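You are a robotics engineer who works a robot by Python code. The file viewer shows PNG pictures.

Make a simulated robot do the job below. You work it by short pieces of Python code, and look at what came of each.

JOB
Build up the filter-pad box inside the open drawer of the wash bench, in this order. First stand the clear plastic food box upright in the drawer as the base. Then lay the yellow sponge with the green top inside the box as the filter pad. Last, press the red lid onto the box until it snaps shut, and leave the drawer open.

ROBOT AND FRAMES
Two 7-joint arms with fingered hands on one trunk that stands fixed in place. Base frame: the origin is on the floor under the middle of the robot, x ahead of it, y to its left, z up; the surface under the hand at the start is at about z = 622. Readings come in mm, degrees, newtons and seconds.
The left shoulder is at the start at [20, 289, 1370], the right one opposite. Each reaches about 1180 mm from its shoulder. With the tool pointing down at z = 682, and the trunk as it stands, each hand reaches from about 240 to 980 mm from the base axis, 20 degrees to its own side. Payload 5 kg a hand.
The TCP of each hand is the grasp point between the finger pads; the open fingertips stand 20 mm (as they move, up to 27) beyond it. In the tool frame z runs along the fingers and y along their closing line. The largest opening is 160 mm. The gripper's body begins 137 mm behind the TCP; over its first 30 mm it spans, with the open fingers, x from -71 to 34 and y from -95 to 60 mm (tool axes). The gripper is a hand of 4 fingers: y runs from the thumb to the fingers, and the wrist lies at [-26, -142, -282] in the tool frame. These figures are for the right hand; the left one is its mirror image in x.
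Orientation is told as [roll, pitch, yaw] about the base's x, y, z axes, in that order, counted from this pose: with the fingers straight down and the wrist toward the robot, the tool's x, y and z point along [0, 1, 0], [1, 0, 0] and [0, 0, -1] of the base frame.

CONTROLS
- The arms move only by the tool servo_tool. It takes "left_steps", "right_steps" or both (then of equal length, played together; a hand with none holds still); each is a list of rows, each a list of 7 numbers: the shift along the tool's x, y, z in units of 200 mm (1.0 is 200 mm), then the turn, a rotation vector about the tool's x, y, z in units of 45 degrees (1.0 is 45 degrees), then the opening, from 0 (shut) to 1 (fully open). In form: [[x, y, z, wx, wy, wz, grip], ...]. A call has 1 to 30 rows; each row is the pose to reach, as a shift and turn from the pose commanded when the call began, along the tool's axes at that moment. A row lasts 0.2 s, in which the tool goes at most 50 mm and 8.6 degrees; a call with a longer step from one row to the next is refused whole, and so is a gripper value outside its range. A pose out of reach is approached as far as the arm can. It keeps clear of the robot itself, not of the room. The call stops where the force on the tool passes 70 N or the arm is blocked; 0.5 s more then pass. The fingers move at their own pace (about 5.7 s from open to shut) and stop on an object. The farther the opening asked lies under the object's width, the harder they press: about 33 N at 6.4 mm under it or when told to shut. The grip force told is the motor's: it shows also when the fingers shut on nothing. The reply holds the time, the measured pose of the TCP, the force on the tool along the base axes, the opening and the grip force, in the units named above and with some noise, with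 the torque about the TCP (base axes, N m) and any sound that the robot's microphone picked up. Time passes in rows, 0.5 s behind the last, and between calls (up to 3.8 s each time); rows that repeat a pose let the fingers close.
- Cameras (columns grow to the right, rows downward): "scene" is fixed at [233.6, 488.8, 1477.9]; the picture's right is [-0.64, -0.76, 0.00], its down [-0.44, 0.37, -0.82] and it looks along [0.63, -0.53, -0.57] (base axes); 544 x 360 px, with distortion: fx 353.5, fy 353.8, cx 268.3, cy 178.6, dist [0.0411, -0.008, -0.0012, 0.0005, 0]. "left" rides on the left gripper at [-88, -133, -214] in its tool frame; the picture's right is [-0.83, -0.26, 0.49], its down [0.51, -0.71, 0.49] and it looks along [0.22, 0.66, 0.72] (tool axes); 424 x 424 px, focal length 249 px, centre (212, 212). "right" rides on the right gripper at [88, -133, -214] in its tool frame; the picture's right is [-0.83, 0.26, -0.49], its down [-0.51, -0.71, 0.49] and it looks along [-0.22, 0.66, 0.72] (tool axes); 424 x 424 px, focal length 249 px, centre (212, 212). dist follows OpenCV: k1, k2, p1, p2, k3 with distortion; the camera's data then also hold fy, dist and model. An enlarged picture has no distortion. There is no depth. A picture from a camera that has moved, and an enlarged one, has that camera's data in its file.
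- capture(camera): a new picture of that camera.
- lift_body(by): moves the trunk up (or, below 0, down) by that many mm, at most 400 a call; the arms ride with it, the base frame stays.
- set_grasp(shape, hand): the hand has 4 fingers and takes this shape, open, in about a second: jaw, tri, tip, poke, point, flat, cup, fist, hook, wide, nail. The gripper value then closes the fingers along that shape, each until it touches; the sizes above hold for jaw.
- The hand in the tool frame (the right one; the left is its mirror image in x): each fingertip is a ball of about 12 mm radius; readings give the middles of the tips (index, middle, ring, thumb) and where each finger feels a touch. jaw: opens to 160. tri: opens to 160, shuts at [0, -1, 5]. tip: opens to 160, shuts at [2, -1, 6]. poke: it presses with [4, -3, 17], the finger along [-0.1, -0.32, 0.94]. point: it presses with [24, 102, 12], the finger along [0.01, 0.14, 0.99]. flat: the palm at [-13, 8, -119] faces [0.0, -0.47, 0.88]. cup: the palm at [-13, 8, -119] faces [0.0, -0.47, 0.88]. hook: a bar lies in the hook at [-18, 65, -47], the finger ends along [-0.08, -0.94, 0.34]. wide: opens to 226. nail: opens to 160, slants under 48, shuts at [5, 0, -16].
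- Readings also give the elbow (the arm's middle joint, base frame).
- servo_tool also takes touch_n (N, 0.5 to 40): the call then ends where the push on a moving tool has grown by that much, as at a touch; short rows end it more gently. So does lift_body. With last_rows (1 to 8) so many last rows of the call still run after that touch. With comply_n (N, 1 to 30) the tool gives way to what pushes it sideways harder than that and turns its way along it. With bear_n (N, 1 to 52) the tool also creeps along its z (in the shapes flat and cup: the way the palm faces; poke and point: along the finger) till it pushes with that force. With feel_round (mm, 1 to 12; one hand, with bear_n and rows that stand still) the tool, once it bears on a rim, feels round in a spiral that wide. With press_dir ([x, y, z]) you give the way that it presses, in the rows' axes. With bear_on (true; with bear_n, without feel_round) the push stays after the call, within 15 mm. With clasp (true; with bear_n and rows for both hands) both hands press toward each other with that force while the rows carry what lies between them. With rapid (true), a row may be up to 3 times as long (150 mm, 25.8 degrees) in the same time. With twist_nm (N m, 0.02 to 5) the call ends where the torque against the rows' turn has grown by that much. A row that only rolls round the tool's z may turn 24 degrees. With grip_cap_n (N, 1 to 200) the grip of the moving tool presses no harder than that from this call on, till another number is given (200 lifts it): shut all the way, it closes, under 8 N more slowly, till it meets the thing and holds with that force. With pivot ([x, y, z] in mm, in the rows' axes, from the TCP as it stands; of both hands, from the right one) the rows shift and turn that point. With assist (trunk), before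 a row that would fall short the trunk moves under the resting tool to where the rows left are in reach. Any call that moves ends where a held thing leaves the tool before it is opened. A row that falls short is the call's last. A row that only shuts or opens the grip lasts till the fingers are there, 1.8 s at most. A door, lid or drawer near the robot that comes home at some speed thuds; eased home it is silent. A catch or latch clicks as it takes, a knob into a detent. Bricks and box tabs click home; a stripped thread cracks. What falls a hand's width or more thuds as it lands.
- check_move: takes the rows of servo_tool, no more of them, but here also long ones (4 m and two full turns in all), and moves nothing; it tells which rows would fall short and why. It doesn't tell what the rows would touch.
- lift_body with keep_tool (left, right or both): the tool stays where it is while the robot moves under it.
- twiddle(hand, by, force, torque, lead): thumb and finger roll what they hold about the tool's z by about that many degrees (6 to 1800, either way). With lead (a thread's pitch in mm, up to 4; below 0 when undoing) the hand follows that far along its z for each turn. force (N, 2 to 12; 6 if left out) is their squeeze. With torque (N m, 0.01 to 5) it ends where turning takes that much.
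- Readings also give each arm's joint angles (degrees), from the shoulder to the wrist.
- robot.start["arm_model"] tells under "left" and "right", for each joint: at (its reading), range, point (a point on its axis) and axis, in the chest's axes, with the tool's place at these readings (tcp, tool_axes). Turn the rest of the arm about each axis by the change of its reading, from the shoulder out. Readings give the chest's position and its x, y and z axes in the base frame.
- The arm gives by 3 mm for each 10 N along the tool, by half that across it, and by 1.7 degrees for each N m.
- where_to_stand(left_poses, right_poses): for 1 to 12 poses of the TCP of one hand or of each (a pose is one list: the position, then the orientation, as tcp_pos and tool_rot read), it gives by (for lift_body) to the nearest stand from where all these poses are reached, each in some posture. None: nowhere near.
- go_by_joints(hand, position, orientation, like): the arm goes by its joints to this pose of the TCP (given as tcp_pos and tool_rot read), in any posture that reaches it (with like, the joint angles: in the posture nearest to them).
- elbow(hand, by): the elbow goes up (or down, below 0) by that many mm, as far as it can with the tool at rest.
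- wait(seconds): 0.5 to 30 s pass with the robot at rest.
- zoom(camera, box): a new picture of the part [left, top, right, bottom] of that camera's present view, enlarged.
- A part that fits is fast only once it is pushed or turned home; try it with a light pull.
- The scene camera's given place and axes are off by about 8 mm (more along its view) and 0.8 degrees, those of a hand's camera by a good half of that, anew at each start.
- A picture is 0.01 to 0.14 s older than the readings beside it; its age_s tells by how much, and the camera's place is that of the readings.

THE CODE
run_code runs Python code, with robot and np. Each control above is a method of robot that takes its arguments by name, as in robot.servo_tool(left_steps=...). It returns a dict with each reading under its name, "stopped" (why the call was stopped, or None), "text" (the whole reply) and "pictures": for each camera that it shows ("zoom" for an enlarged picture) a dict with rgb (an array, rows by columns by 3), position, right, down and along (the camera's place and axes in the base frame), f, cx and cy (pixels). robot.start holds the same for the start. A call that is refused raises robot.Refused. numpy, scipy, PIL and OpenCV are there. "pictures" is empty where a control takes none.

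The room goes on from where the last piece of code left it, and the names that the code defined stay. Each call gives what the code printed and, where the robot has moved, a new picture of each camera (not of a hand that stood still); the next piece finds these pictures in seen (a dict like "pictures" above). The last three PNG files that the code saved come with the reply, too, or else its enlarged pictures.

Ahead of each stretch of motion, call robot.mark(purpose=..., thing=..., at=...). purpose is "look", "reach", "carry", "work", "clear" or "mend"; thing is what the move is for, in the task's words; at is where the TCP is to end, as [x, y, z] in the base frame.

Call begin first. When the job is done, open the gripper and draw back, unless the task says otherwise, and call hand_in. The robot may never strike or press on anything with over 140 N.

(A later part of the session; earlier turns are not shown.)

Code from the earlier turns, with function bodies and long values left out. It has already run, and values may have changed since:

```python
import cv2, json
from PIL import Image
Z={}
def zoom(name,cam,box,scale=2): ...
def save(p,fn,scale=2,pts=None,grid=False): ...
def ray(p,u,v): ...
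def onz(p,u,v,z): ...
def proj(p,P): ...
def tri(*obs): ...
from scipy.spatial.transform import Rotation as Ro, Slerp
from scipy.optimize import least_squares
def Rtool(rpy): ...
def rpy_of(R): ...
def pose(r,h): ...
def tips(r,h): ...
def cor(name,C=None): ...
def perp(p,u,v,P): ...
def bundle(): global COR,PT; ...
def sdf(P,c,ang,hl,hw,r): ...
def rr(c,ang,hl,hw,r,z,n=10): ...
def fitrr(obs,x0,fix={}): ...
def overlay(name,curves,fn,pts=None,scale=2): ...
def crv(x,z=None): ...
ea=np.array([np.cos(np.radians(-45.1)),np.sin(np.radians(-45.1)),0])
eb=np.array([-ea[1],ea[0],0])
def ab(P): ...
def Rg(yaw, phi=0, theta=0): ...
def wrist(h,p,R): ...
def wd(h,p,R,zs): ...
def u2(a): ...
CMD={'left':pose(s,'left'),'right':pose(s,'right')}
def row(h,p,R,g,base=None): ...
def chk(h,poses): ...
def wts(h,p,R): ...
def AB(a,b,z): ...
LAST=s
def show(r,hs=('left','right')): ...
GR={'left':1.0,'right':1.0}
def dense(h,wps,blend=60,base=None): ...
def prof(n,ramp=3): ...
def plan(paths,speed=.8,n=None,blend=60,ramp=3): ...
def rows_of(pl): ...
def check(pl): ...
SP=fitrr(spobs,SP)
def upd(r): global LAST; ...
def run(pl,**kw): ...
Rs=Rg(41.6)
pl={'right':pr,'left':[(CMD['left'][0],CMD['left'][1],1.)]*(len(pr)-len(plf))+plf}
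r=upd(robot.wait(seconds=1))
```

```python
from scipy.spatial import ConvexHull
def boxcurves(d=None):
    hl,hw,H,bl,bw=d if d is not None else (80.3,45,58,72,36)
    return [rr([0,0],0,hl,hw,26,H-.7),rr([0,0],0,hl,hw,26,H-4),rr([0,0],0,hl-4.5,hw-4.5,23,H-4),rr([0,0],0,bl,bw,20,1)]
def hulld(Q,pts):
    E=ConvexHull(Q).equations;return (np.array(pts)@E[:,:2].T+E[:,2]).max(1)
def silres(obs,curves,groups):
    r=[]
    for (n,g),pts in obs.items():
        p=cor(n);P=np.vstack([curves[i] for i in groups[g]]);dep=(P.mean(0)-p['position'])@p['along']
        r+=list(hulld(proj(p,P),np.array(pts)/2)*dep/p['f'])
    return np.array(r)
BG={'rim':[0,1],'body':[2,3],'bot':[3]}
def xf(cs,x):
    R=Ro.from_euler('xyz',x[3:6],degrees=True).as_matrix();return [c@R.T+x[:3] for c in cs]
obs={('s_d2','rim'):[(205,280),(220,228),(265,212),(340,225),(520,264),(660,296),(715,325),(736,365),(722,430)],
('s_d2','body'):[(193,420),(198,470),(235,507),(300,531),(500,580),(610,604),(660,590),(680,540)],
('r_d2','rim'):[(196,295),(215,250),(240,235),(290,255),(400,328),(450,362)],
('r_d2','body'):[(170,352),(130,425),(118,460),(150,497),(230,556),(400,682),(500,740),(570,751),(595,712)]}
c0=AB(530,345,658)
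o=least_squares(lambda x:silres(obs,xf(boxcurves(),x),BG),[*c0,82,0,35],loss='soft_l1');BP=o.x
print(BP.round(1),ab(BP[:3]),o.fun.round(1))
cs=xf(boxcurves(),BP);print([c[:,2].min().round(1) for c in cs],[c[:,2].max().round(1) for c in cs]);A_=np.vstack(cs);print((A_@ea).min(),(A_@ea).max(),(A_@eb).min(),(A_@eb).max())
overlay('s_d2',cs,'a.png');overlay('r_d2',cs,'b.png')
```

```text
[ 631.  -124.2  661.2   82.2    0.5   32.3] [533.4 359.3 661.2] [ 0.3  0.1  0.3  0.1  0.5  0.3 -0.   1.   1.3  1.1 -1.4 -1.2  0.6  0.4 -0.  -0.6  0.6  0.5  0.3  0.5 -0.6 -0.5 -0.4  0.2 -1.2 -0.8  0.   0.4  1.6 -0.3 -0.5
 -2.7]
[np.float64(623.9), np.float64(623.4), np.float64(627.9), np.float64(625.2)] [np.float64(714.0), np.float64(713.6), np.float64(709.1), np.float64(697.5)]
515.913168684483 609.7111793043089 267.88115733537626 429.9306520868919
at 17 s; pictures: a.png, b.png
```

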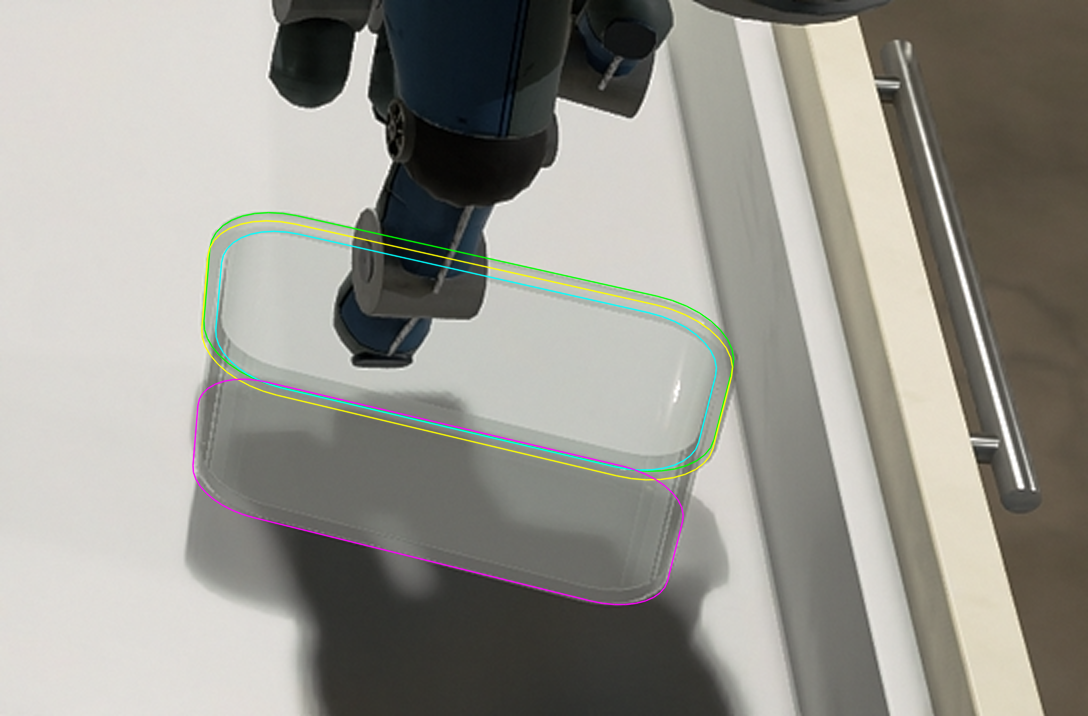

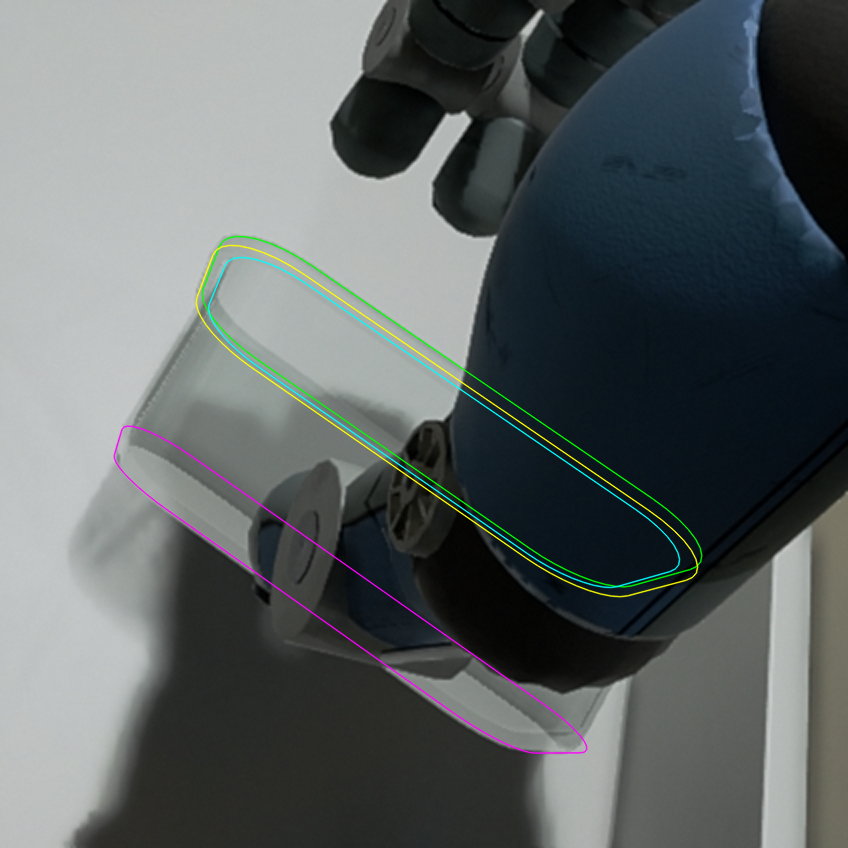

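```python
nU=u2(BP[5]-90);nL=u2(BP[5])
piv=BP[:3]+Ro.from_euler('xyz',BP[3:6],degrees=True).as_matrix()@[0,-36,0];piv[2]=623.5
def b2(w,h,al):
    t=np.radians(8.5+al);return (w+36)*np.array([-np.sin(t),np.cos(t)])+h*np.array([np.cos(t),np.sin(t)])
def segd(p,a,b):
    t=np.clip((p-a)@(b-a)/((b-a)@(b-a)),0,1);return np.linalg.norm(p-a-t*(b-a))
wall=[(34.5,1.5),(39,58),(45.5,58),(45.5,54),(41,54),(36,0)]
def wd2(p,al):
    W=[b2(w,h,al) for w,h in wall];return min(segd(p,W[i],W[i+1]) for i in range(5))
def hand2(al,off=None):
    th=np.interp(al,[0,15,50,82],[30,25,5,0]);g=np.interp(al,[0,30,82],[30,18,18])
    if off is None: off=np.array([np.interp(al,[0,25,55,82],[5,7,11,14]),np.interp(al,[0,25,55,82],[-12,-13,-14,-14])])
    f=b2(39,58,al)+off;t=np.radians(th);y=np.array([np.cos(t),-np.sin(t)]);z=np.array([-np.sin(t),-np.cos(t)])
    tcp=f-(g/2+12)*y-6.5*z;tb=tcp-(g/2+14)*y+5*z
    return f,tb,tcp,th,g
def to3(h):
    f,tb,tcp,th,g=h;return (piv+tcp[0]*nU+[0,0,tcp[1]],Rg(BP[5]-90,0,-th),g/160)
for al in [0,10,20,26,35,45,55,65,75,81.5]:
    f,tb,tcp,th,g=hand2(al)
    lead=next((a for a in np.arange(al,100,.5) if wd2(tb,a)<13),None)
    print(al,'finger',round(wd2(f,al)-12,1),'thumb',round(wd2(tb,al)-13,1),'caught at',lead,ab(to3(hand2(al))[0]))
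pre=hand2(0,np.array([24,-8]));print('pre',wd2(pre[0],0)-12,wd2(pre[1],0)-13,ab(to3(pre)[0]))
P3=to3(pre)
pl=plan({'right':[(P3[0]+[0,0,35],P3[1],P3[2]),P3]},speed=.55,blend=15)
check(pl)
print(robot.check_move(right_steps=[row('right',*q) for q in pl['right']+[to3(hand2(a)) for a in np.linspace(0,81.5,10)]])['text'])
```

```text
0 finger 1.0 thumb 11.6 caught at 16.0 [568.5 351.1 713.4]
10 finger 1.7 thumb 12.0 caught at 23.0 [555.3 354.1 717.7]
20 finger 2.3 thumb 10.9 caught at 31.0 [541.  357.3 719. ]
26 finger 2.6 thumb 9.7 caught at 35.5 [532.1 359.2 718.3]
35 finger 3.1 thumb 9.3 caught at 43.5 [518.5 362.3 715.7]
45 finger 3.4 thumb 10.3 caught at 53.5 [502.9 365.7 710.4]
55 finger 3.4 thumb 11.8 caught at 64.0 [488.6 368.9 702.9]
65 finger 2.7 thumb 12.8 caught at 75.0 [475.6 371.8 693.9]
75 finger 1.7 thumb 12.3 caught at 87.0 [464.3 374.3 682.5]
81.5 finger 0.8 thumb 12.0 caught at None [458.  375.7 674. ]
pre 13.298221281347036 10.985393410769575 [587.  347.  717.4]
{'right': 11} every row is in reach
right fingertips at the last pose, as now bent (base frame): [[696.0, -193.0, 687.0], [670.0, -210.0, 687.0], [642.0, -223.0, 797.0], [638.0, -131.0, 738.0]]
every row is in reach
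right fingertips at the last pose, as now bent (base frame): [[630.0, -90.0, 667.0], [604.0, -107.0, 667.0], [547.0, -73.0, 761.0], [565.0, -16.0, 669.0]]
at 17 s; pictures: scene
```

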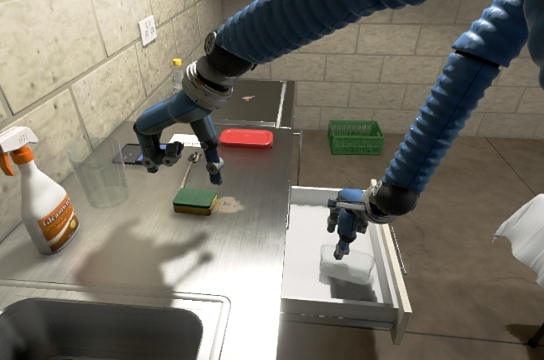

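```python
def hand3(al,d=None,perp_=12.5):
    th=33;g=np.interp(al,[0,26,42],[30,16,12.5])
    if d is None: d=np.interp(al,[0,20,42],[0,12,17])
    t=np.radians(13+al);wv=np.array([np.cos(t),np.sin(t)]);nv=np.array([-np.sin(t),np.cos(t)])
    f=b2(39,58,al)-d*wv-perp_*nv
    t=np.radians(th);y=np.array([np.cos(t),-np.sin(t)]);z=np.array([-np.sin(t),-np.cos(t)])
    tcp=f-(g/2+12)*y-6.5*z;tb=tcp-(g/2+14)*y+5*z
    return f,tb,tcp,th,g
pre=hand3(0,-22,17)
for h in [pre]+[hand3(a) for a in (0,10,20,30,42)]: print(ab(to3(h)[0]))
print(wd2(pre[0],0)-12,wd2(pre[1],0)-13)
P3=to3(pre)
robot.mark(purpose='mend',thing='clear plastic food box',at=list(map(float,P3[0].round())))
pl=plan({'right':[(P3[0]+[0,0,35],P3[1],P3[2]),P3]},speed=.55,blend=15)
if check(pl):
    r=run(pl,grip_cap_n=20);T=tips(r,'right');print(np.c_[(T-piv)@nU,(T-piv)@nL,T[:,2]-piv[2]].round(1),pre[:2])
    zoom('s_d4','scene',[300,222,411,296]);zoom('r_d4','right',[90,170,310,390])
    overlay('s_d4',cs,'a.png',T);overlay('r_d4',cs,'b.png',T)
```

```text
[589.3 346.5 714.8]
[567.4 351.4 714.2]
[551.5 354.9 717.9]
[535.5 358.5 717.3]
[522.4 361.4 715.5]
[506.6 364.9 710.3]
15.802877548915685 8.441133561794931
{'right': 11} every row is in reach
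right fingertips at the last pose, as now bent (base frame): [[696.0, -194.0, 682.0], [670.0, -211.0, 683.0], [646.0, -228.0, 793.0], [639.0, -134.0, 737.0]]
right err [ 1.6  3.4 -0.8] [0.21 0.23 0.02]
t 20.3 stopped: None
right {'tcp_pos': [663.0, -169.4, 714.0], 'tool_rot': [-0.1, 33.3, -57.7], 'force': [0.1, -0.4, 0.7], 'moment': [0.0, 0.01, 0.0], 'width': 29.3, 'grip_force': 0.1, 'shape': 'tri', 'fingertips': [[16.8, 27.1, 6.1], [-14.7, 26.5, 5.8], [-44.3, -11.0, -85.5], [0.5, -27.5, 5.1]], 'joint angles': [106.6, 17.7, 32.5, 87.9, -69.1, -42.4, 111.5], 'elbow': [441.0, -405.7, 1334.5], "joints allow a turn about the tool's z of": [80.0, -50.0]}
trunk travel left (down, up) [-241.0, 449.0]
chest position [10.8, -1.4, 1239.6]
[[ 69.7  20.   70.5]
 [ 69.4 -11.5  71.1]
 [ 88.2 -41.  168.1]
 [ 24.6   3.7 101.3]] (array([71.53752359, 71.13376769]), array([ 25.38893034, 102.8915595 ]))
at 20 s; pictures: scene, right, a.png, b.png
```

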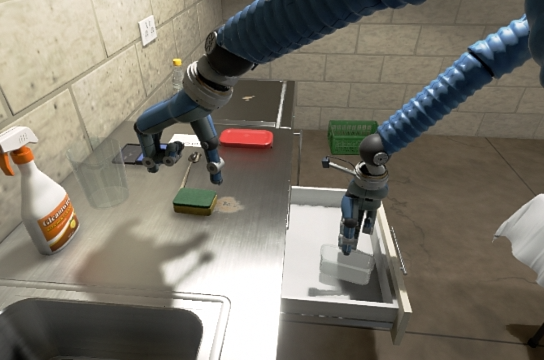

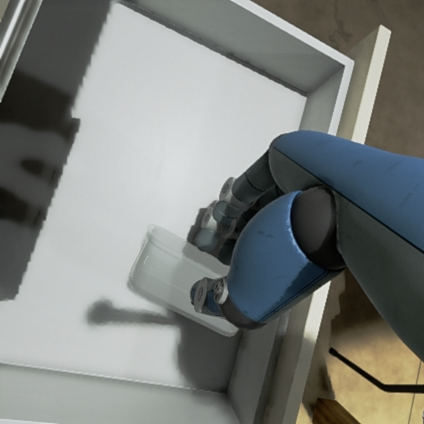

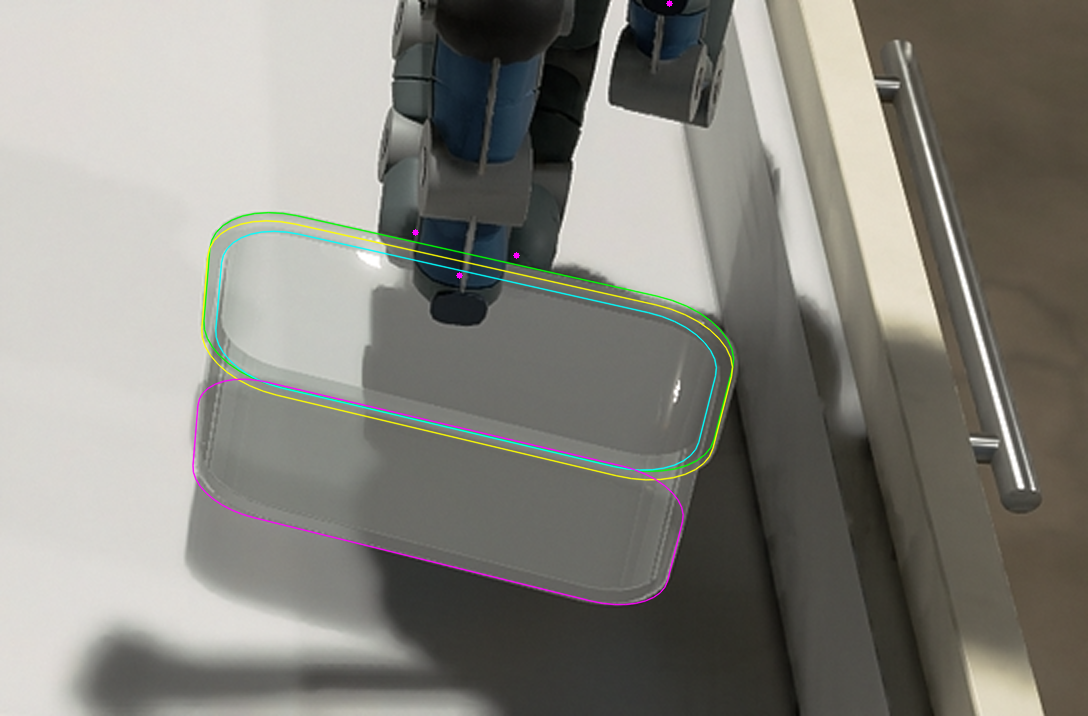

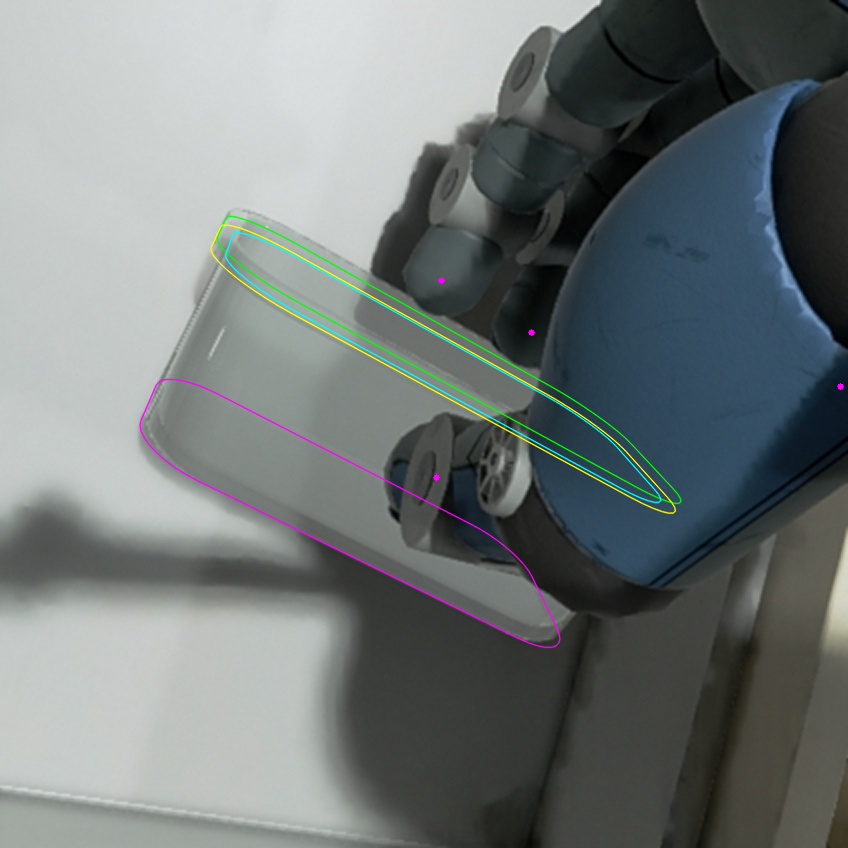

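```python
seq=[to3(hand3(0,-14,15)),to3(hand3(0,-6,13.5))]+[to3(hand3(a)) for a in np.linspace(0,42,10)]
robot.mark(purpose='mend',thing='clear plastic food box',at=list(map(float,seq[-1][0].round())))
r=run({'right':seq},touch_n=8);T=tips(r,'right')
def boxat(al):
    Q=Ro.from_rotvec(-nL*al,degrees=True).as_matrix();return [(c-piv)@Q.T+piv for c in cs]
zoom('s_d5','scene',[300,230,411,304]);zoom('r_d5','right',[90,170,310,390])
overlay('s_d5',boxat(48),'a.png',T);overlay('r_d5',boxat(48),'b.png',T)
```

```text
right err [ 2.7  1.2 -0.5] [0.04 0.12 0.02]
t 24.3 stopped: None
right {'tcp_pos': [618.8, -100.1, 709.8], 'tool_rot': [-0.1, 33.1, -57.7], 'force': [-0.8, 1.0, 0.8], 'moment': [-0.02, 0.01, 0.04], 'width': 12.6, 'grip_force': 0.0, 'shape': 'tri', 'fingertips': [[14.6, 18.4, 6.6], [-14.2, 18.0, 6.6], [-45.3, -10.9, -87.4], [-0.1, -20.4, 4.9]], 'joint angles': [108.3, 10.5, 31.4, 93.6, -70.8, -38.9, 122.9], 'elbow': [452.0, -353.4, 1350.9], "joints allow a turn about the tool's z of": [100.0, -180.0]}
trunk travel left (down, up) [-241.0, 449.0]
chest position [12.1, -0.9, 1238.6]
at 24 s; pictures: scene, right, a.png, b.png
```

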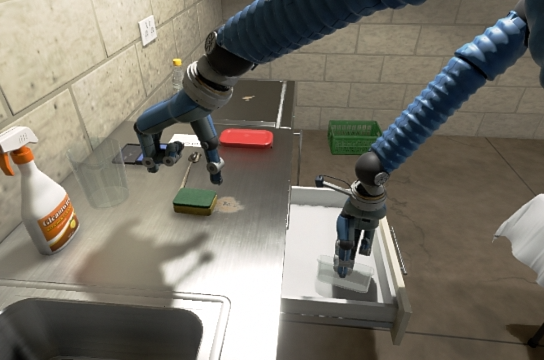

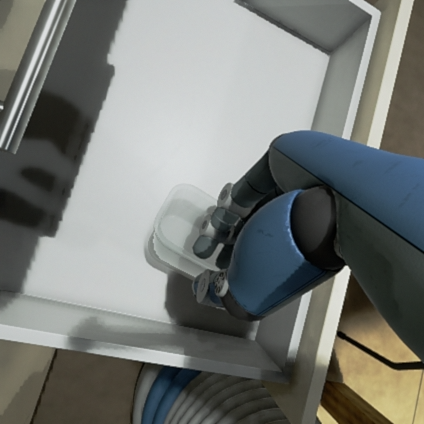

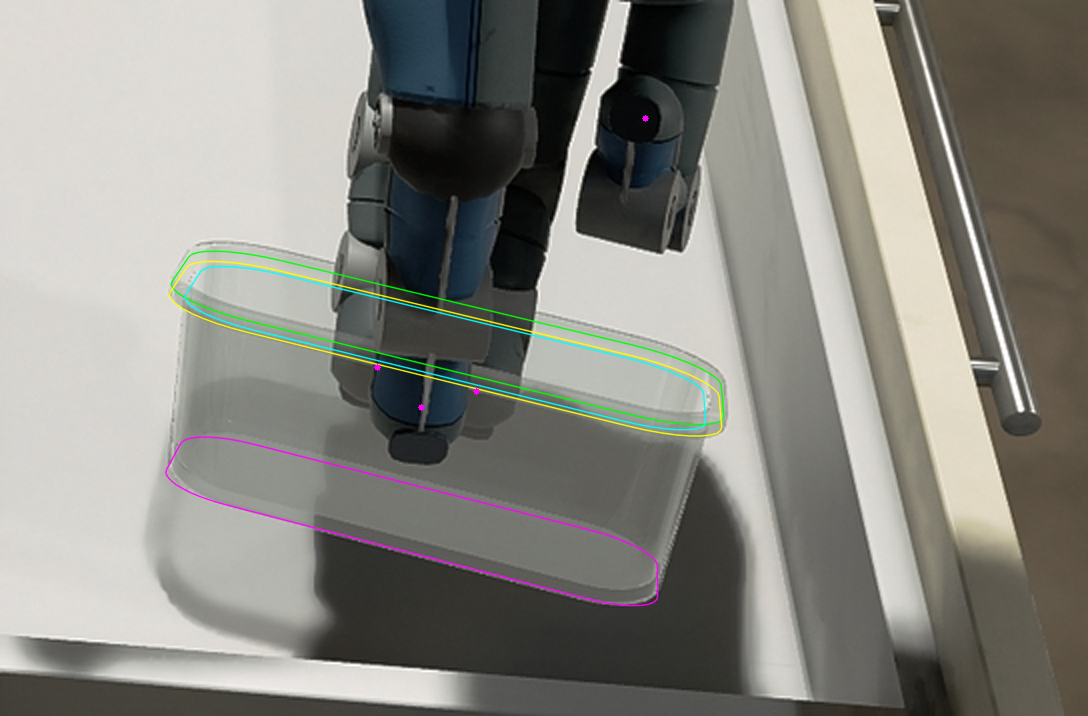

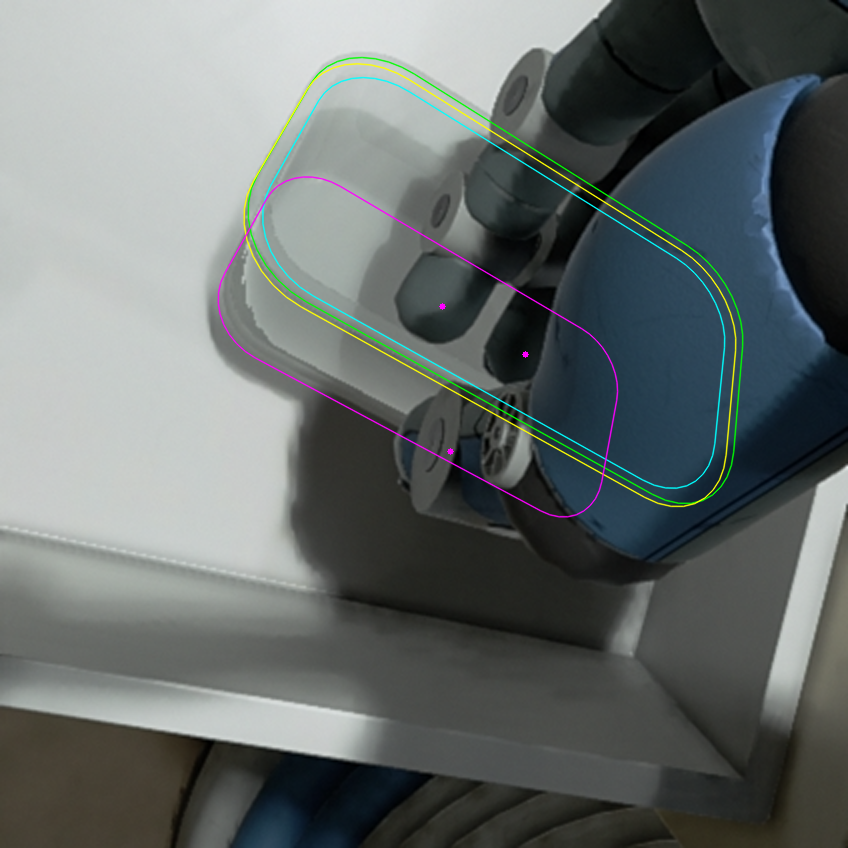

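```python
p,R=CMD['right']
r=run({'right':[(p,R,0),(p,R,0)]},grip_cap_n=16);T=tips(r,'right')
zoom('s_d6','scene',[300,230,411,304]);zoom('r_d6','right',[90,170,310,390])
overlay('s_d6',boxat(45),'a.png',T);overlay('r_d6',boxat(45),'b.png',T)
```

```text
right err [ 3.2  2.2 -1.1] [-0.17 -0.11 -0.03]
t 25.9 stopped: None
right {'tcp_pos': [619.3, -99.1, 709.2], 'tool_rot': [0.0, 32.8, -57.7], 'force': [0.8, 0.5, 1.9], 'mean force': [0.21, -0.36, 0.79], 'moment': [-0.1, -0.06, -0.01], 'width': 2.6, 'grip_force': 15.8, 'shape': 'tri', 'fingertips': [[15.5, 12.1, 5.8], [-16.2, 11.7, 5.7], [-45.0, -10.1, -100.8], [-0.2, -14.2, 4.5]], 'touch': [[14.7, 1.6, 6.2], [-15.2, 1.7, 5.7], None, [-0.2, -4.8, -2.7]], 'joint angles': [108.4, 10.4, 31.4, 93.6, -70.9, -38.9, 123.0], 'elbow': [449.9, -353.5, 1353.0], "joints allow a turn about the tool's z of": [100.0, -180.0]}
trunk travel left (down, up) [-241.0, 449.0]
chest position [12.0, -1.0, 1238.6]
at 26 s; pictures: scene, right, a.png, b.png
```

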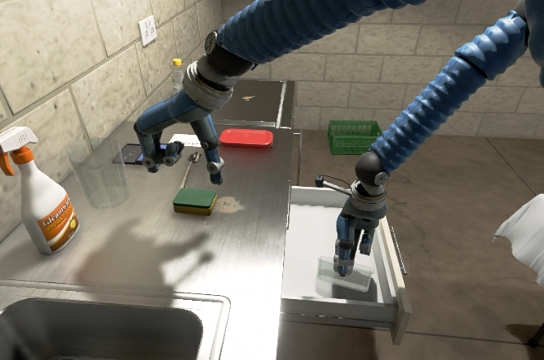

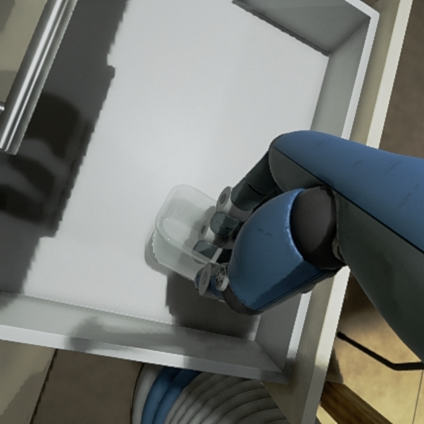

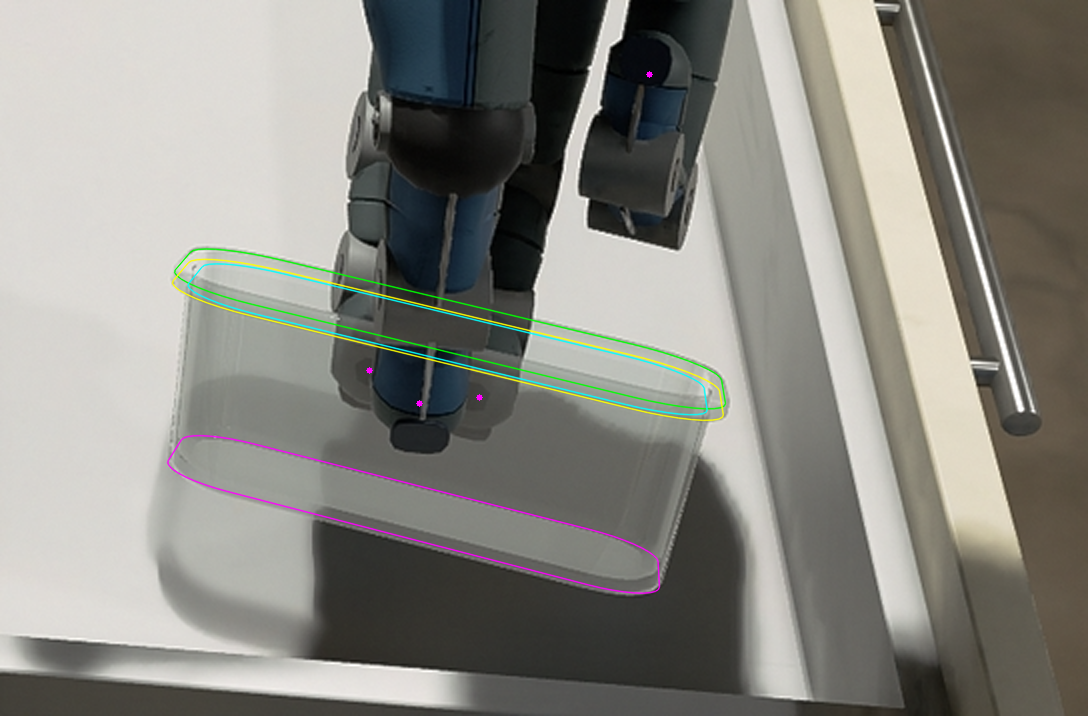

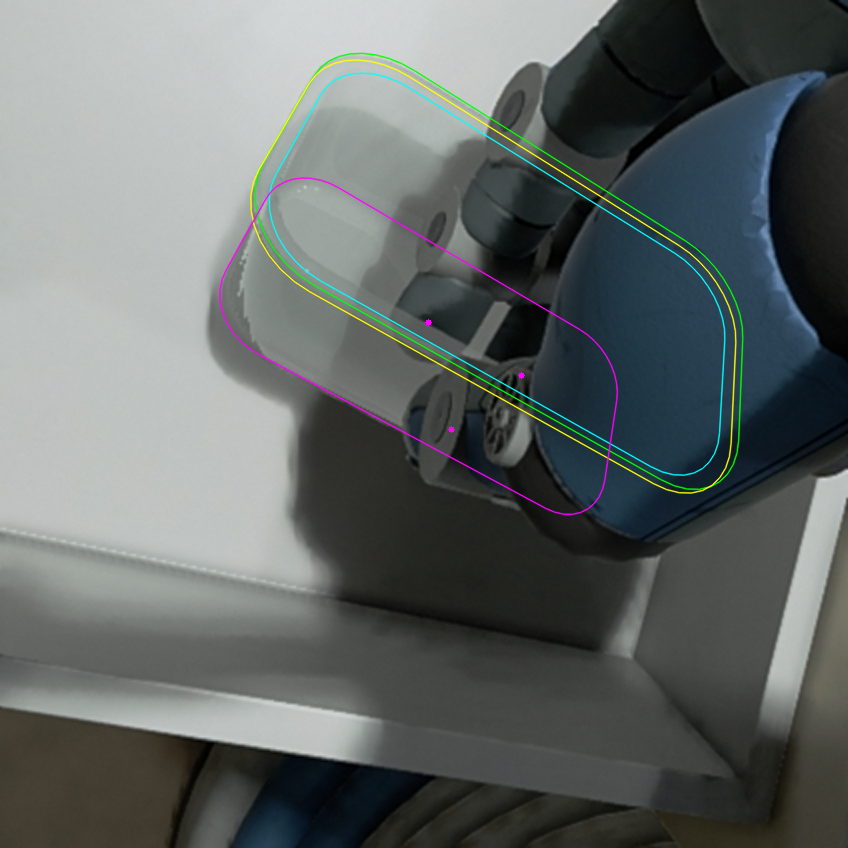

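```python
Q=Ro.from_rotvec(-nL*45,degrees=True).as_matrix()
RB0=Q@Ro.from_euler('xyz',BP[3:6],degrees=True).as_matrix();PB0=Q@(BP[:3]-piv)+piv
p,R=CMD['right'];relp=RB0.T@(p-PB0);relR=RB0.T@R;print(relp)
RB1=Ro.from_euler('z',45,degrees=True).as_matrix();PB1=AB(558,378,630)
allb=np.vstack(boxcurves());sl=Slerp([0,1],Ro.from_matrix([RB0,RB1]));seq=[]
for i,u in enumerate(prof(11)[0]):
    RB=sl(u).as_matrix();PB=PB0+(PB1-PB0)*u
    PB[2]=624+min(7,3*(i+1))-(allb@RB.T)[:,2].min()
    seq.append((PB+RB@relp,RB@relR,0))
print([ab(q[0]) for q in seq])
robot.mark(purpose='mend',thing='clear plastic food box, stood upright in the drawer',at=list(map(float,(seq[-1][0]-[0,0,8]).round())))
if check({'right':seq}):
    r=run({'right':seq})
    if not r['stopped']:
        p,R=CMD['right']
        r=run({'right':[(p-[0,0,2*k],R,0) for k in range(1,8)]},touch_n=2.5)
    T=tips(r,'right');pm,Rm=pose(r,'right');RBm=Rm@relR.T;PBm=pm-RBm@relp
    cs2=[c@RBm.T+PBm for c in boxcurves()];print(PBm)
    zoom('s_d7','scene',[290,222,401,296]);zoom('r_d7','right',[90,170,310,390])
    overlay('s_d7',cs2,'a.png',T);overlay('r_d7',cs2,'b.png',T)
```

```text
[-0.73847592 40.15611477 49.289102  ]
[array([506.9, 365.6, 710.9]), array([507.6, 366.8, 712. ]), array([508.5, 368.7, 710.2]), array([509.6, 370.3, 706.8]), array([510.7, 371.9, 702.9]), array([512. , 373.3, 698.5]), array([513.4, 374.6, 693.6]), array([515. , 375.7, 688.2]), array([516.4, 376.5, 683.8]), array([517.3, 377. , 680.8]), array([517.8, 377.2, 679.3])]
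{'right': 11} every row is in reach
right fingertips at the last pose, as now bent (base frame): [[654.0, -97.0, 674.0], [633.0, -119.0, 674.0], [591.0, -120.0, 778.0], [625.0, -90.0, 674.0]]
right err [ 1.9  2.1 -0.7] [0.18 0.   0.1 ]
t 28.8 stopped: None
right {'tcp_pos': [634.6, -98.5, 678.6], 'tool_rot': [0.2, -4.1, -44.4], 'force': [0.0, -1.0, 1.5], 'moment': [-0.03, -0.1, 0.05], 'width': 2.7, 'grip_force': 16.5, 'shape': 'tri', 'fingertips': [[15.5, 12.1, 5.8], [-15.4, 11.1, 4.9], [-45.5, -6.7, -103.2], [-0.1, -13.4, 4.2]], 'touch': [[14.8, 1.6, 4.8], [-14.3, 1.8, 3.4], None, [-0.9, -4.6, -3.4]], 'joint angles': [105.8, -12.4, 26.1, 97.3, -104.8, -58.7, 159.3], 'elbow': [446.7, -181.4, 1326.7], "joints allow a turn about the tool's z of": [90.0, -60.0]}
trunk travel left (down, up) [-241.0, 449.0]
chest position [10.6, 0.5, 1238.8]
right err [1.5 3.7 7.6] [-0.1  -0.   -0.01]
t 30.5 stopped: stopped in row 6 (right hand): the force on the tool changed by as much as was asked; the commanded pose now lies on the row's line, as far along as the tool got
right {'tcp_pos': [634.2, -96.9, 672.9], 'tool_rot': [0.0, -4.3, -44.5], 'force': [0.0, 1.1, 3.3], 'moment': [-0.13, -0.11, 0.01], 'width': 3.1, 'grip_force': 16.3, 'shape': 'tri', 'fingertips': [[15.4, 10.9, 4.6], [-15.4, 11.1, 4.9], [-45.5, -6.7, -103.2], [-0.3, -14.4, 4.2]], 'touch': [[15.3, 1.7, 4.9], [-15.2, 1.1, 4.7], None, [-0.2, -6.1, -5.1]], 'joint angles': [103.8, -10.1, 28.5, 97.0, -107.1, -62.1, 158.7], 'elbow': [451.6, -194.9, 1314.3], "joints allow a turn about the tool's z of": [90.0, -60.0]}
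trunk travel left (down, up) [-241.0, 449.0]
chest position [10.6, 0.5, 1238.7]
stopped in row 6 (right hand) the force on the tool changed by as much as was asked; the commanded pose now lies on the row's line, as far along as the tool got
[ 663.11397424 -124.86399681  623.66107787]
at 31 s; pictures: scene, right, a.png, b.png
```

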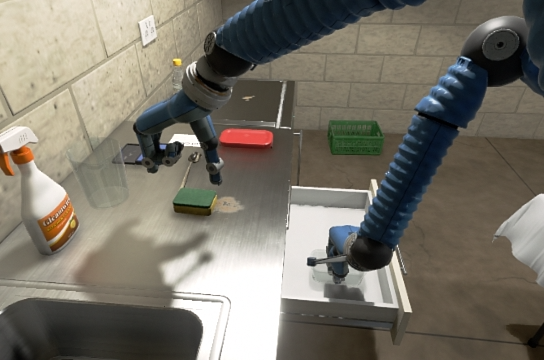

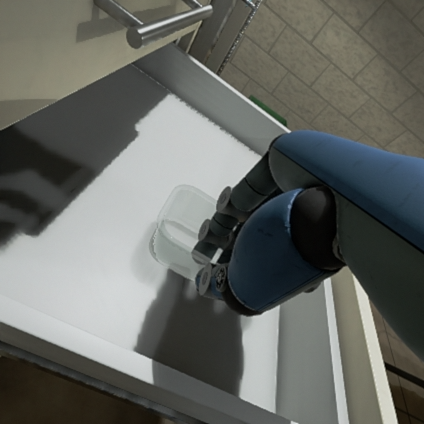

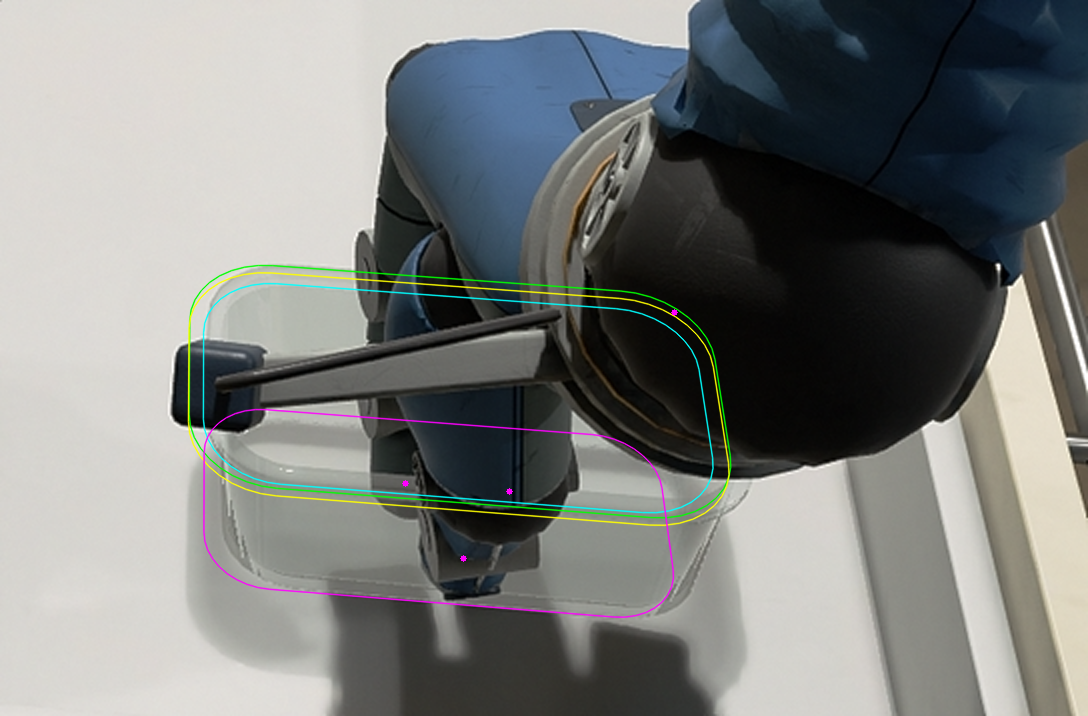

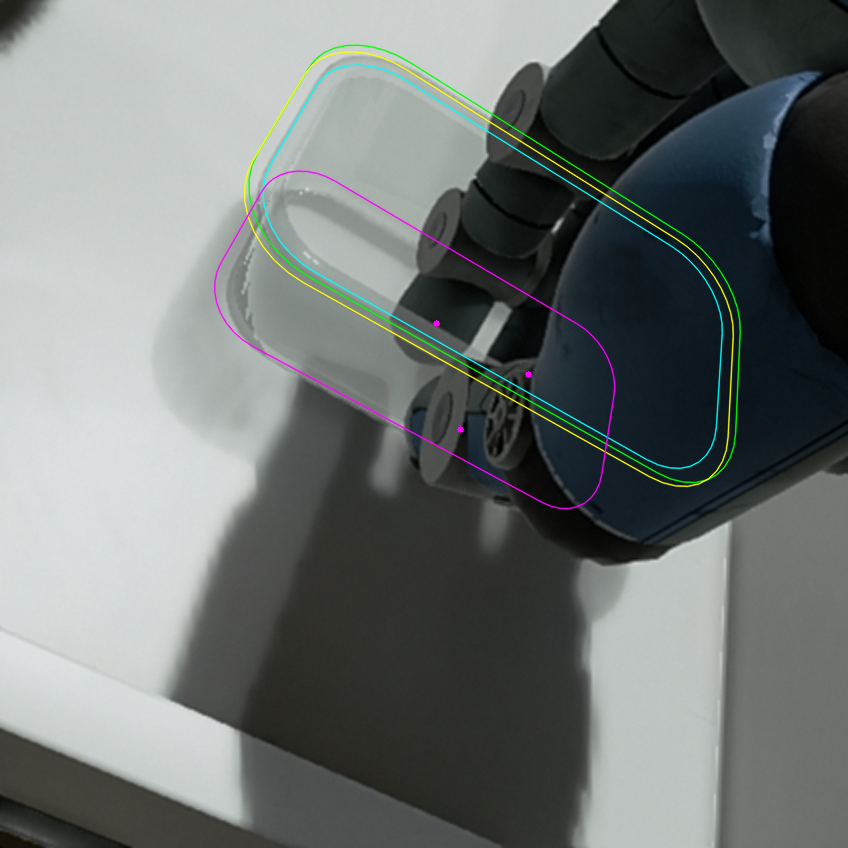

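```python
CMD['right']=(np.array([632.7,-100.6,672.9]),seq[-1][1])
CMD['left']=pose(LAST,'left');GR['left']=LAST['left_width']/160;print(CMD['left'][0])
Rl=Rg(-45,20);Pw=np.array([890,-480,1010.])
robot.mark(purpose='clear',thing='clear plastic food box',at=[890,-480,1010])
p,R=CMD['right']
r=run({'right':[(p,R,.17)]})
pr=plan({'right':[(p+[0,0,45],R,.17),(p+[10,-10,130],R,.3),(Pw,Rl,.78)]},speed=.75,blend=50)['right']
Ps=np.array([885.8,188.2,940.5])
plf=plan({'left':[(Ps+[0,0,45],Rs,.76),(Ps,Rs,.74)]},n=len(pr),blend=30)['left']
pl={'right':pr,'left':plf}
if check(pl):
    r=run(pl);T=tips(r,'left');print(T)
    zoom('l_s2','left',[130,160,330,360]);overlay('l_s2',[crv(SP),crv(SP,912)],'b.png',T)
    zoom('s_s2','scene',[150,160,255,230]);overlay('s_s2',[crv(SP),crv(SP,912)],'c.png',T)
    zoom('s_d8','scene',[292,232,382,292]);overlay('s_d8',cs2,'a.png')
```

```text
[ 872.7  212.6 1034.2]
right err [ 1.7  3.3 -0.5] [-0.03  0.07  0.09]
t 32.5 stopped: None
right {'tcp_pos': [634.4, -97.3, 672.4], 'tool_rot': [0.0, -4.2, -44.4], 'force': [0.1, -0.1, 0.2], 'mean force': [-0.03, 0.31, 0.35], 'moment': [-0.01, 0.02, 0.0], 'width': 27.0, 'grip_force': 0.1, 'shape': 'tri', 'fingertips': [[15.3, 25.6, 7.3], [-15.4, 25.5, 6.7], [-44.9, -10.6, -87.2], [0.4, -27.1, 3.4]], 'joint angles': [103.8, -9.9, 28.5, 97.0, -107.1, -61.8, 158.6], 'elbow': [451.4, -195.1, 1315.7], "joints allow a turn about the tool's z of": [90.0, -60.0]}
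trunk travel left (down, up) [-241.0, 449.0]
chest position [10.7, 0.4, 1238.8]
{'right': 19, 'left': 19} every row is in reach
left fingertips at the last pose, as now bent (base frame): [[942.0, 239.0, 936.0], [870.0, 197.0, 1015.0], [846.0, 214.0, 1029.0], [825.0, 135.0, 937.0]]
right fingertips at the last pose, as now bent (base frame): [[922.0, -486.0, 1007.0], [901.0, -506.0, 998.0], [834.0, -523.0, 1075.0], [874.0, -460.0, 1005.0]]
right err [ 2.1  1.6 -2.4] [ 0.35  0.21 -0.1 ]
left err [-1.   1.1  0.6] [ 0.14 -0.01 -0.1 ]
t 38.1 stopped: None
right {'tcp_pos': [892.1, -478.4, 1007.6], 'tool_rot': [20.1, 0.4, -45.1], 'force': [0.5, 0.3, 0.1], 'moment': [0.0, -0.05, -0.01], 'width': 128.6, 'grip_force': 0.2, 'shape': 'tri', 'fingertips': [[14.9, 75.0, 6.7], [-15.0, 74.9, 7.2], [-44.9, -10.6, -87.2], [-0.4, -76.4, 4.8]], 'joint angles': [129.8, 34.6, 22.2, 81.5, -90.8, -32.9, 99.1], 'elbow': [328.8, -534.6, 1455.6], "joints allow a turn about the tool's z of": [70.0, -30.0]}
left {'tcp_pos': [884.8, 189.3, 941.1], 'tool_rot': [0.1, -0.1, 41.5], 'force': [-0.2, 0.6, -0.8], 'moment': [0.0, 0.02, -0.01], 'width': 117.8, 'grip_force': 0.1, 'shape': 'tip', 'fingertips': [[0.1, 71.2, 6.0], [15.3, -4.9, -73.1], [44.5, -10.9, -86.3], [0.3, -72.6, 5.0]], 'joint angles': [123.3, -16.2, -0.2, 69.0, -37.3, -37.0, 83.9], 'elbow': [398.5, 164.7, 1446.8], "joints allow a turn about the tool's z of": [120.0, -40.0]}
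trunk travel left (down, up) [-241.0, 449.0]
chest position [10.9, -4.0, 1238.3]
[[ 938.06020806  236.5681528   935.22446019]
 [ 870.98100149  197.33204725 1014.2179287 ]
 [ 847.13674245  215.19322748 1027.45838003]
 [ 830.2278645   141.43086185  935.97382799]]
at 38 s; pictures: scene, right, left, b.png, c.png, a.png
```

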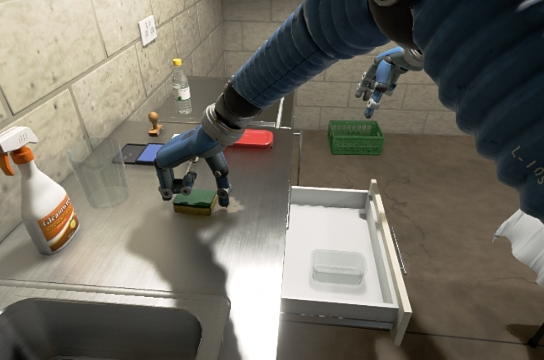

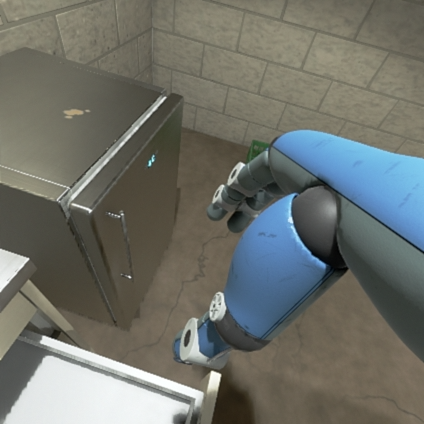

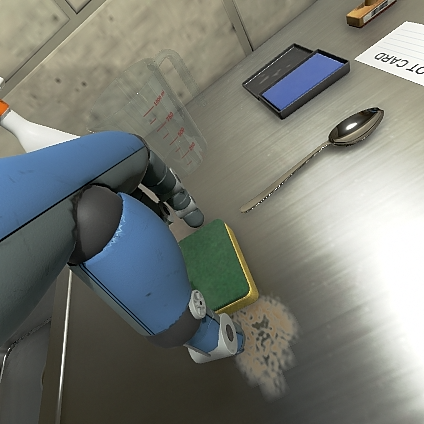

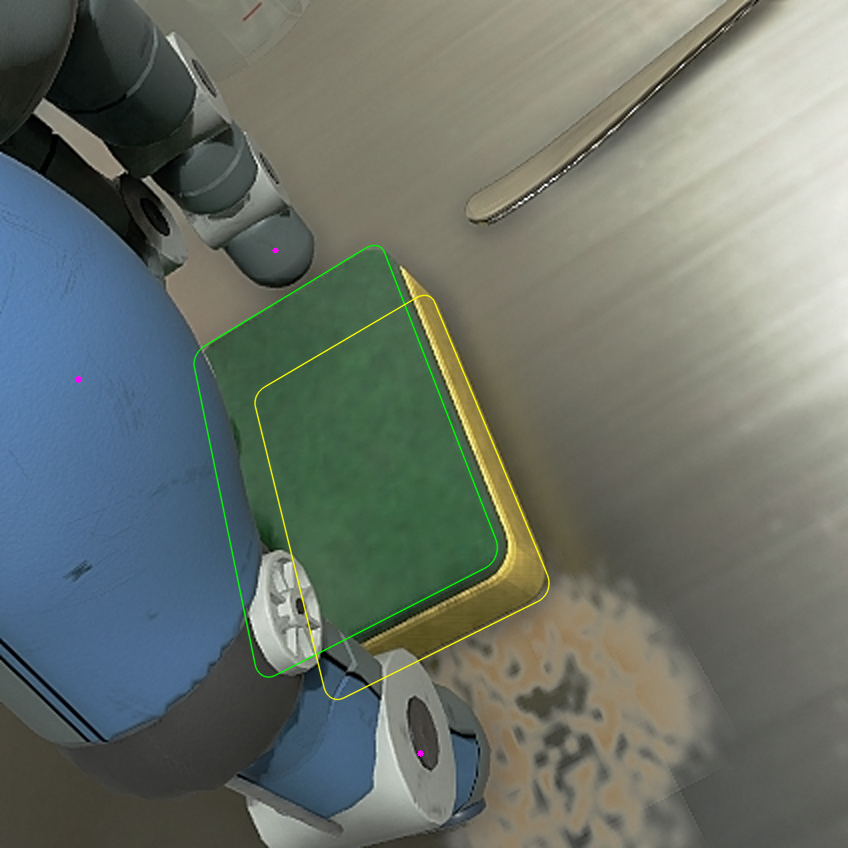

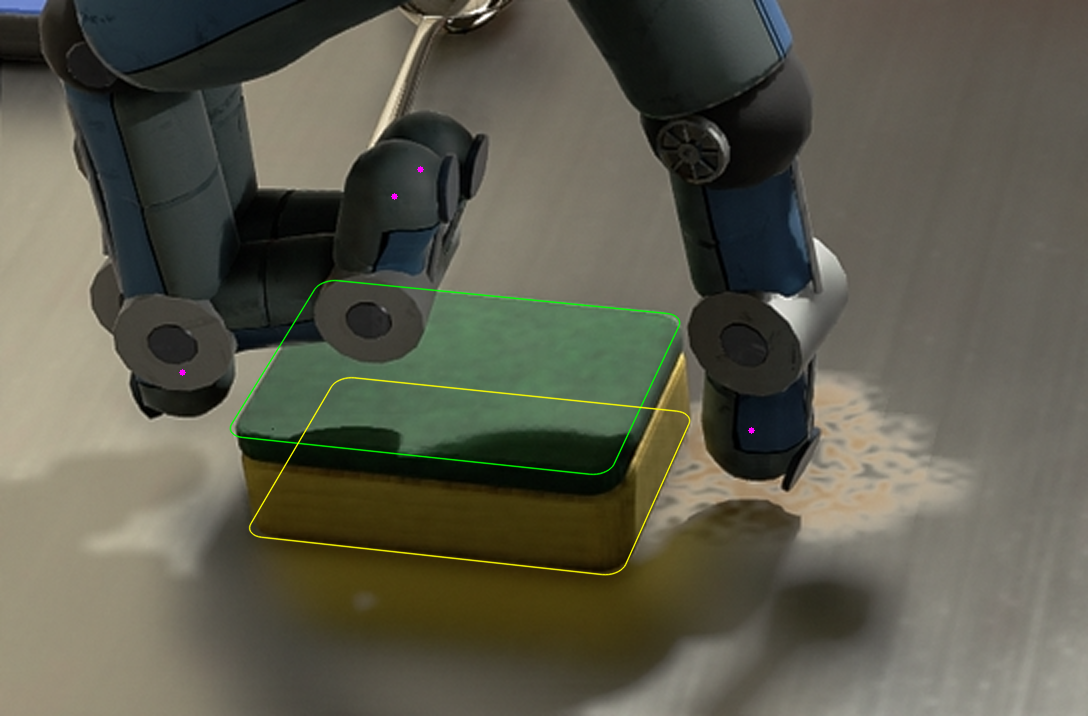

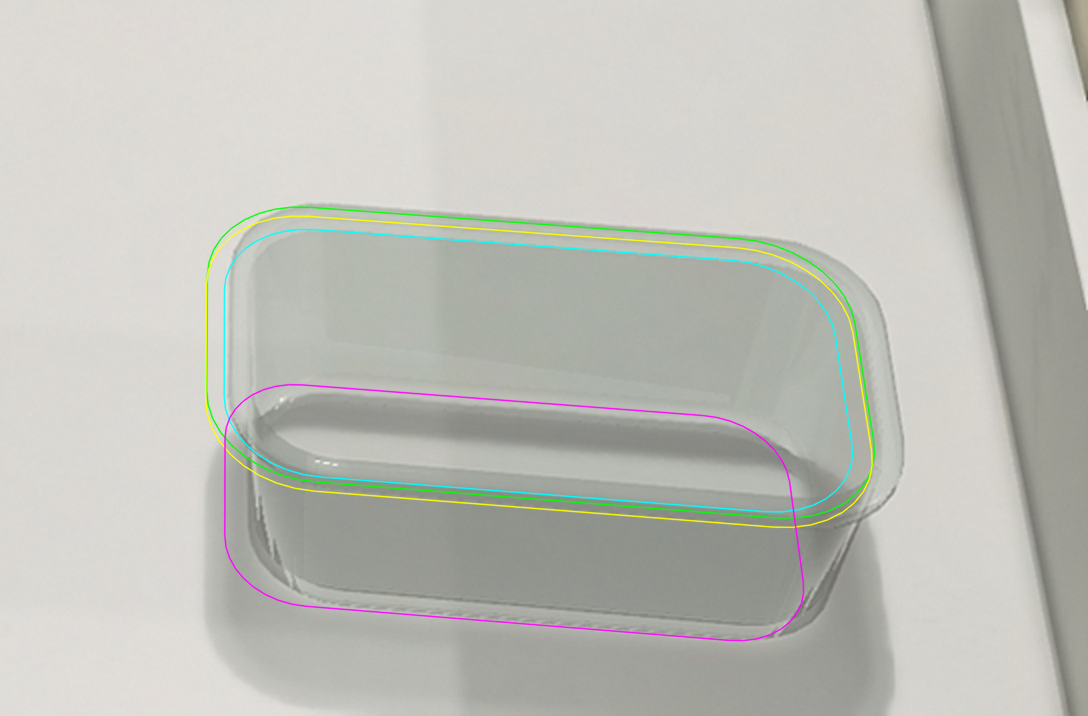

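```python
robot.mark(purpose='reach',thing='yellow sponge with the green top',at=[886,188,940])
p,R=CMD['left']
r=run({'left':[(p,R,0)]},grip_cap_n=12);T=tips(r,'left')
zoom('l_s3','left',[130,160,330,360]);overlay('l_s3',[crv(SP),crv(SP,912)],'b.png',T)
zoom('s_s3','scene',[150,160,255,230]);overlay('s_s3',[crv(SP),crv(SP,912)],'c.png',T)
def enh(name,fn,lo=None,hi=None,scale=2):
    im=cv2.resize(np.ascontiguousarray(Z[name]['rgb']),None,fx=scale,fy=scale,interpolation=cv2.INTER_CUBIC).astype(float)
    Image.fromarray(np.clip((im-lo)/(hi-lo)*255,0,255).astype(np.uint8)).save(fn)
enh('s_d8','a.png',120,235)
```

```text
left err [-0.9  1.4  2.1] [ 0.14 -0.01 -0.1 ]
t 41.0 stopped: None
left {'tcp_pos': [884.9, 189.6, 942.6], 'tool_rot': [0.1, -0.1, 41.5], 'force': [-1.1, 0.5, 2.1], 'mean force': [0.24, 0.17, 0.7], 'moment': [-0.01, 0.02, 0.0], 'width': 57.0, 'grip_force': 12.0, 'shape': 'tip', 'fingertips': [[-1.1, 37.2, 5.6], [15.8, -5.4, -84.3], [46.0, -10.7, -96.6], [-1.1, -42.8, 3.9]], 'joint angles': [123.4, -16.1, -0.2, 68.9, -37.3, -37.2, 83.8], 'elbow': [399.0, 163.7, 1448.0], "joints allow a turn about the tool's z of": [120.0, -40.0]}
trunk travel left (down, up) [-241.0, 449.0]
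chest position [10.7, -4.1, 1238.4]
at 41 s; pictures: scene, left, b.png, c.png, a.png
```

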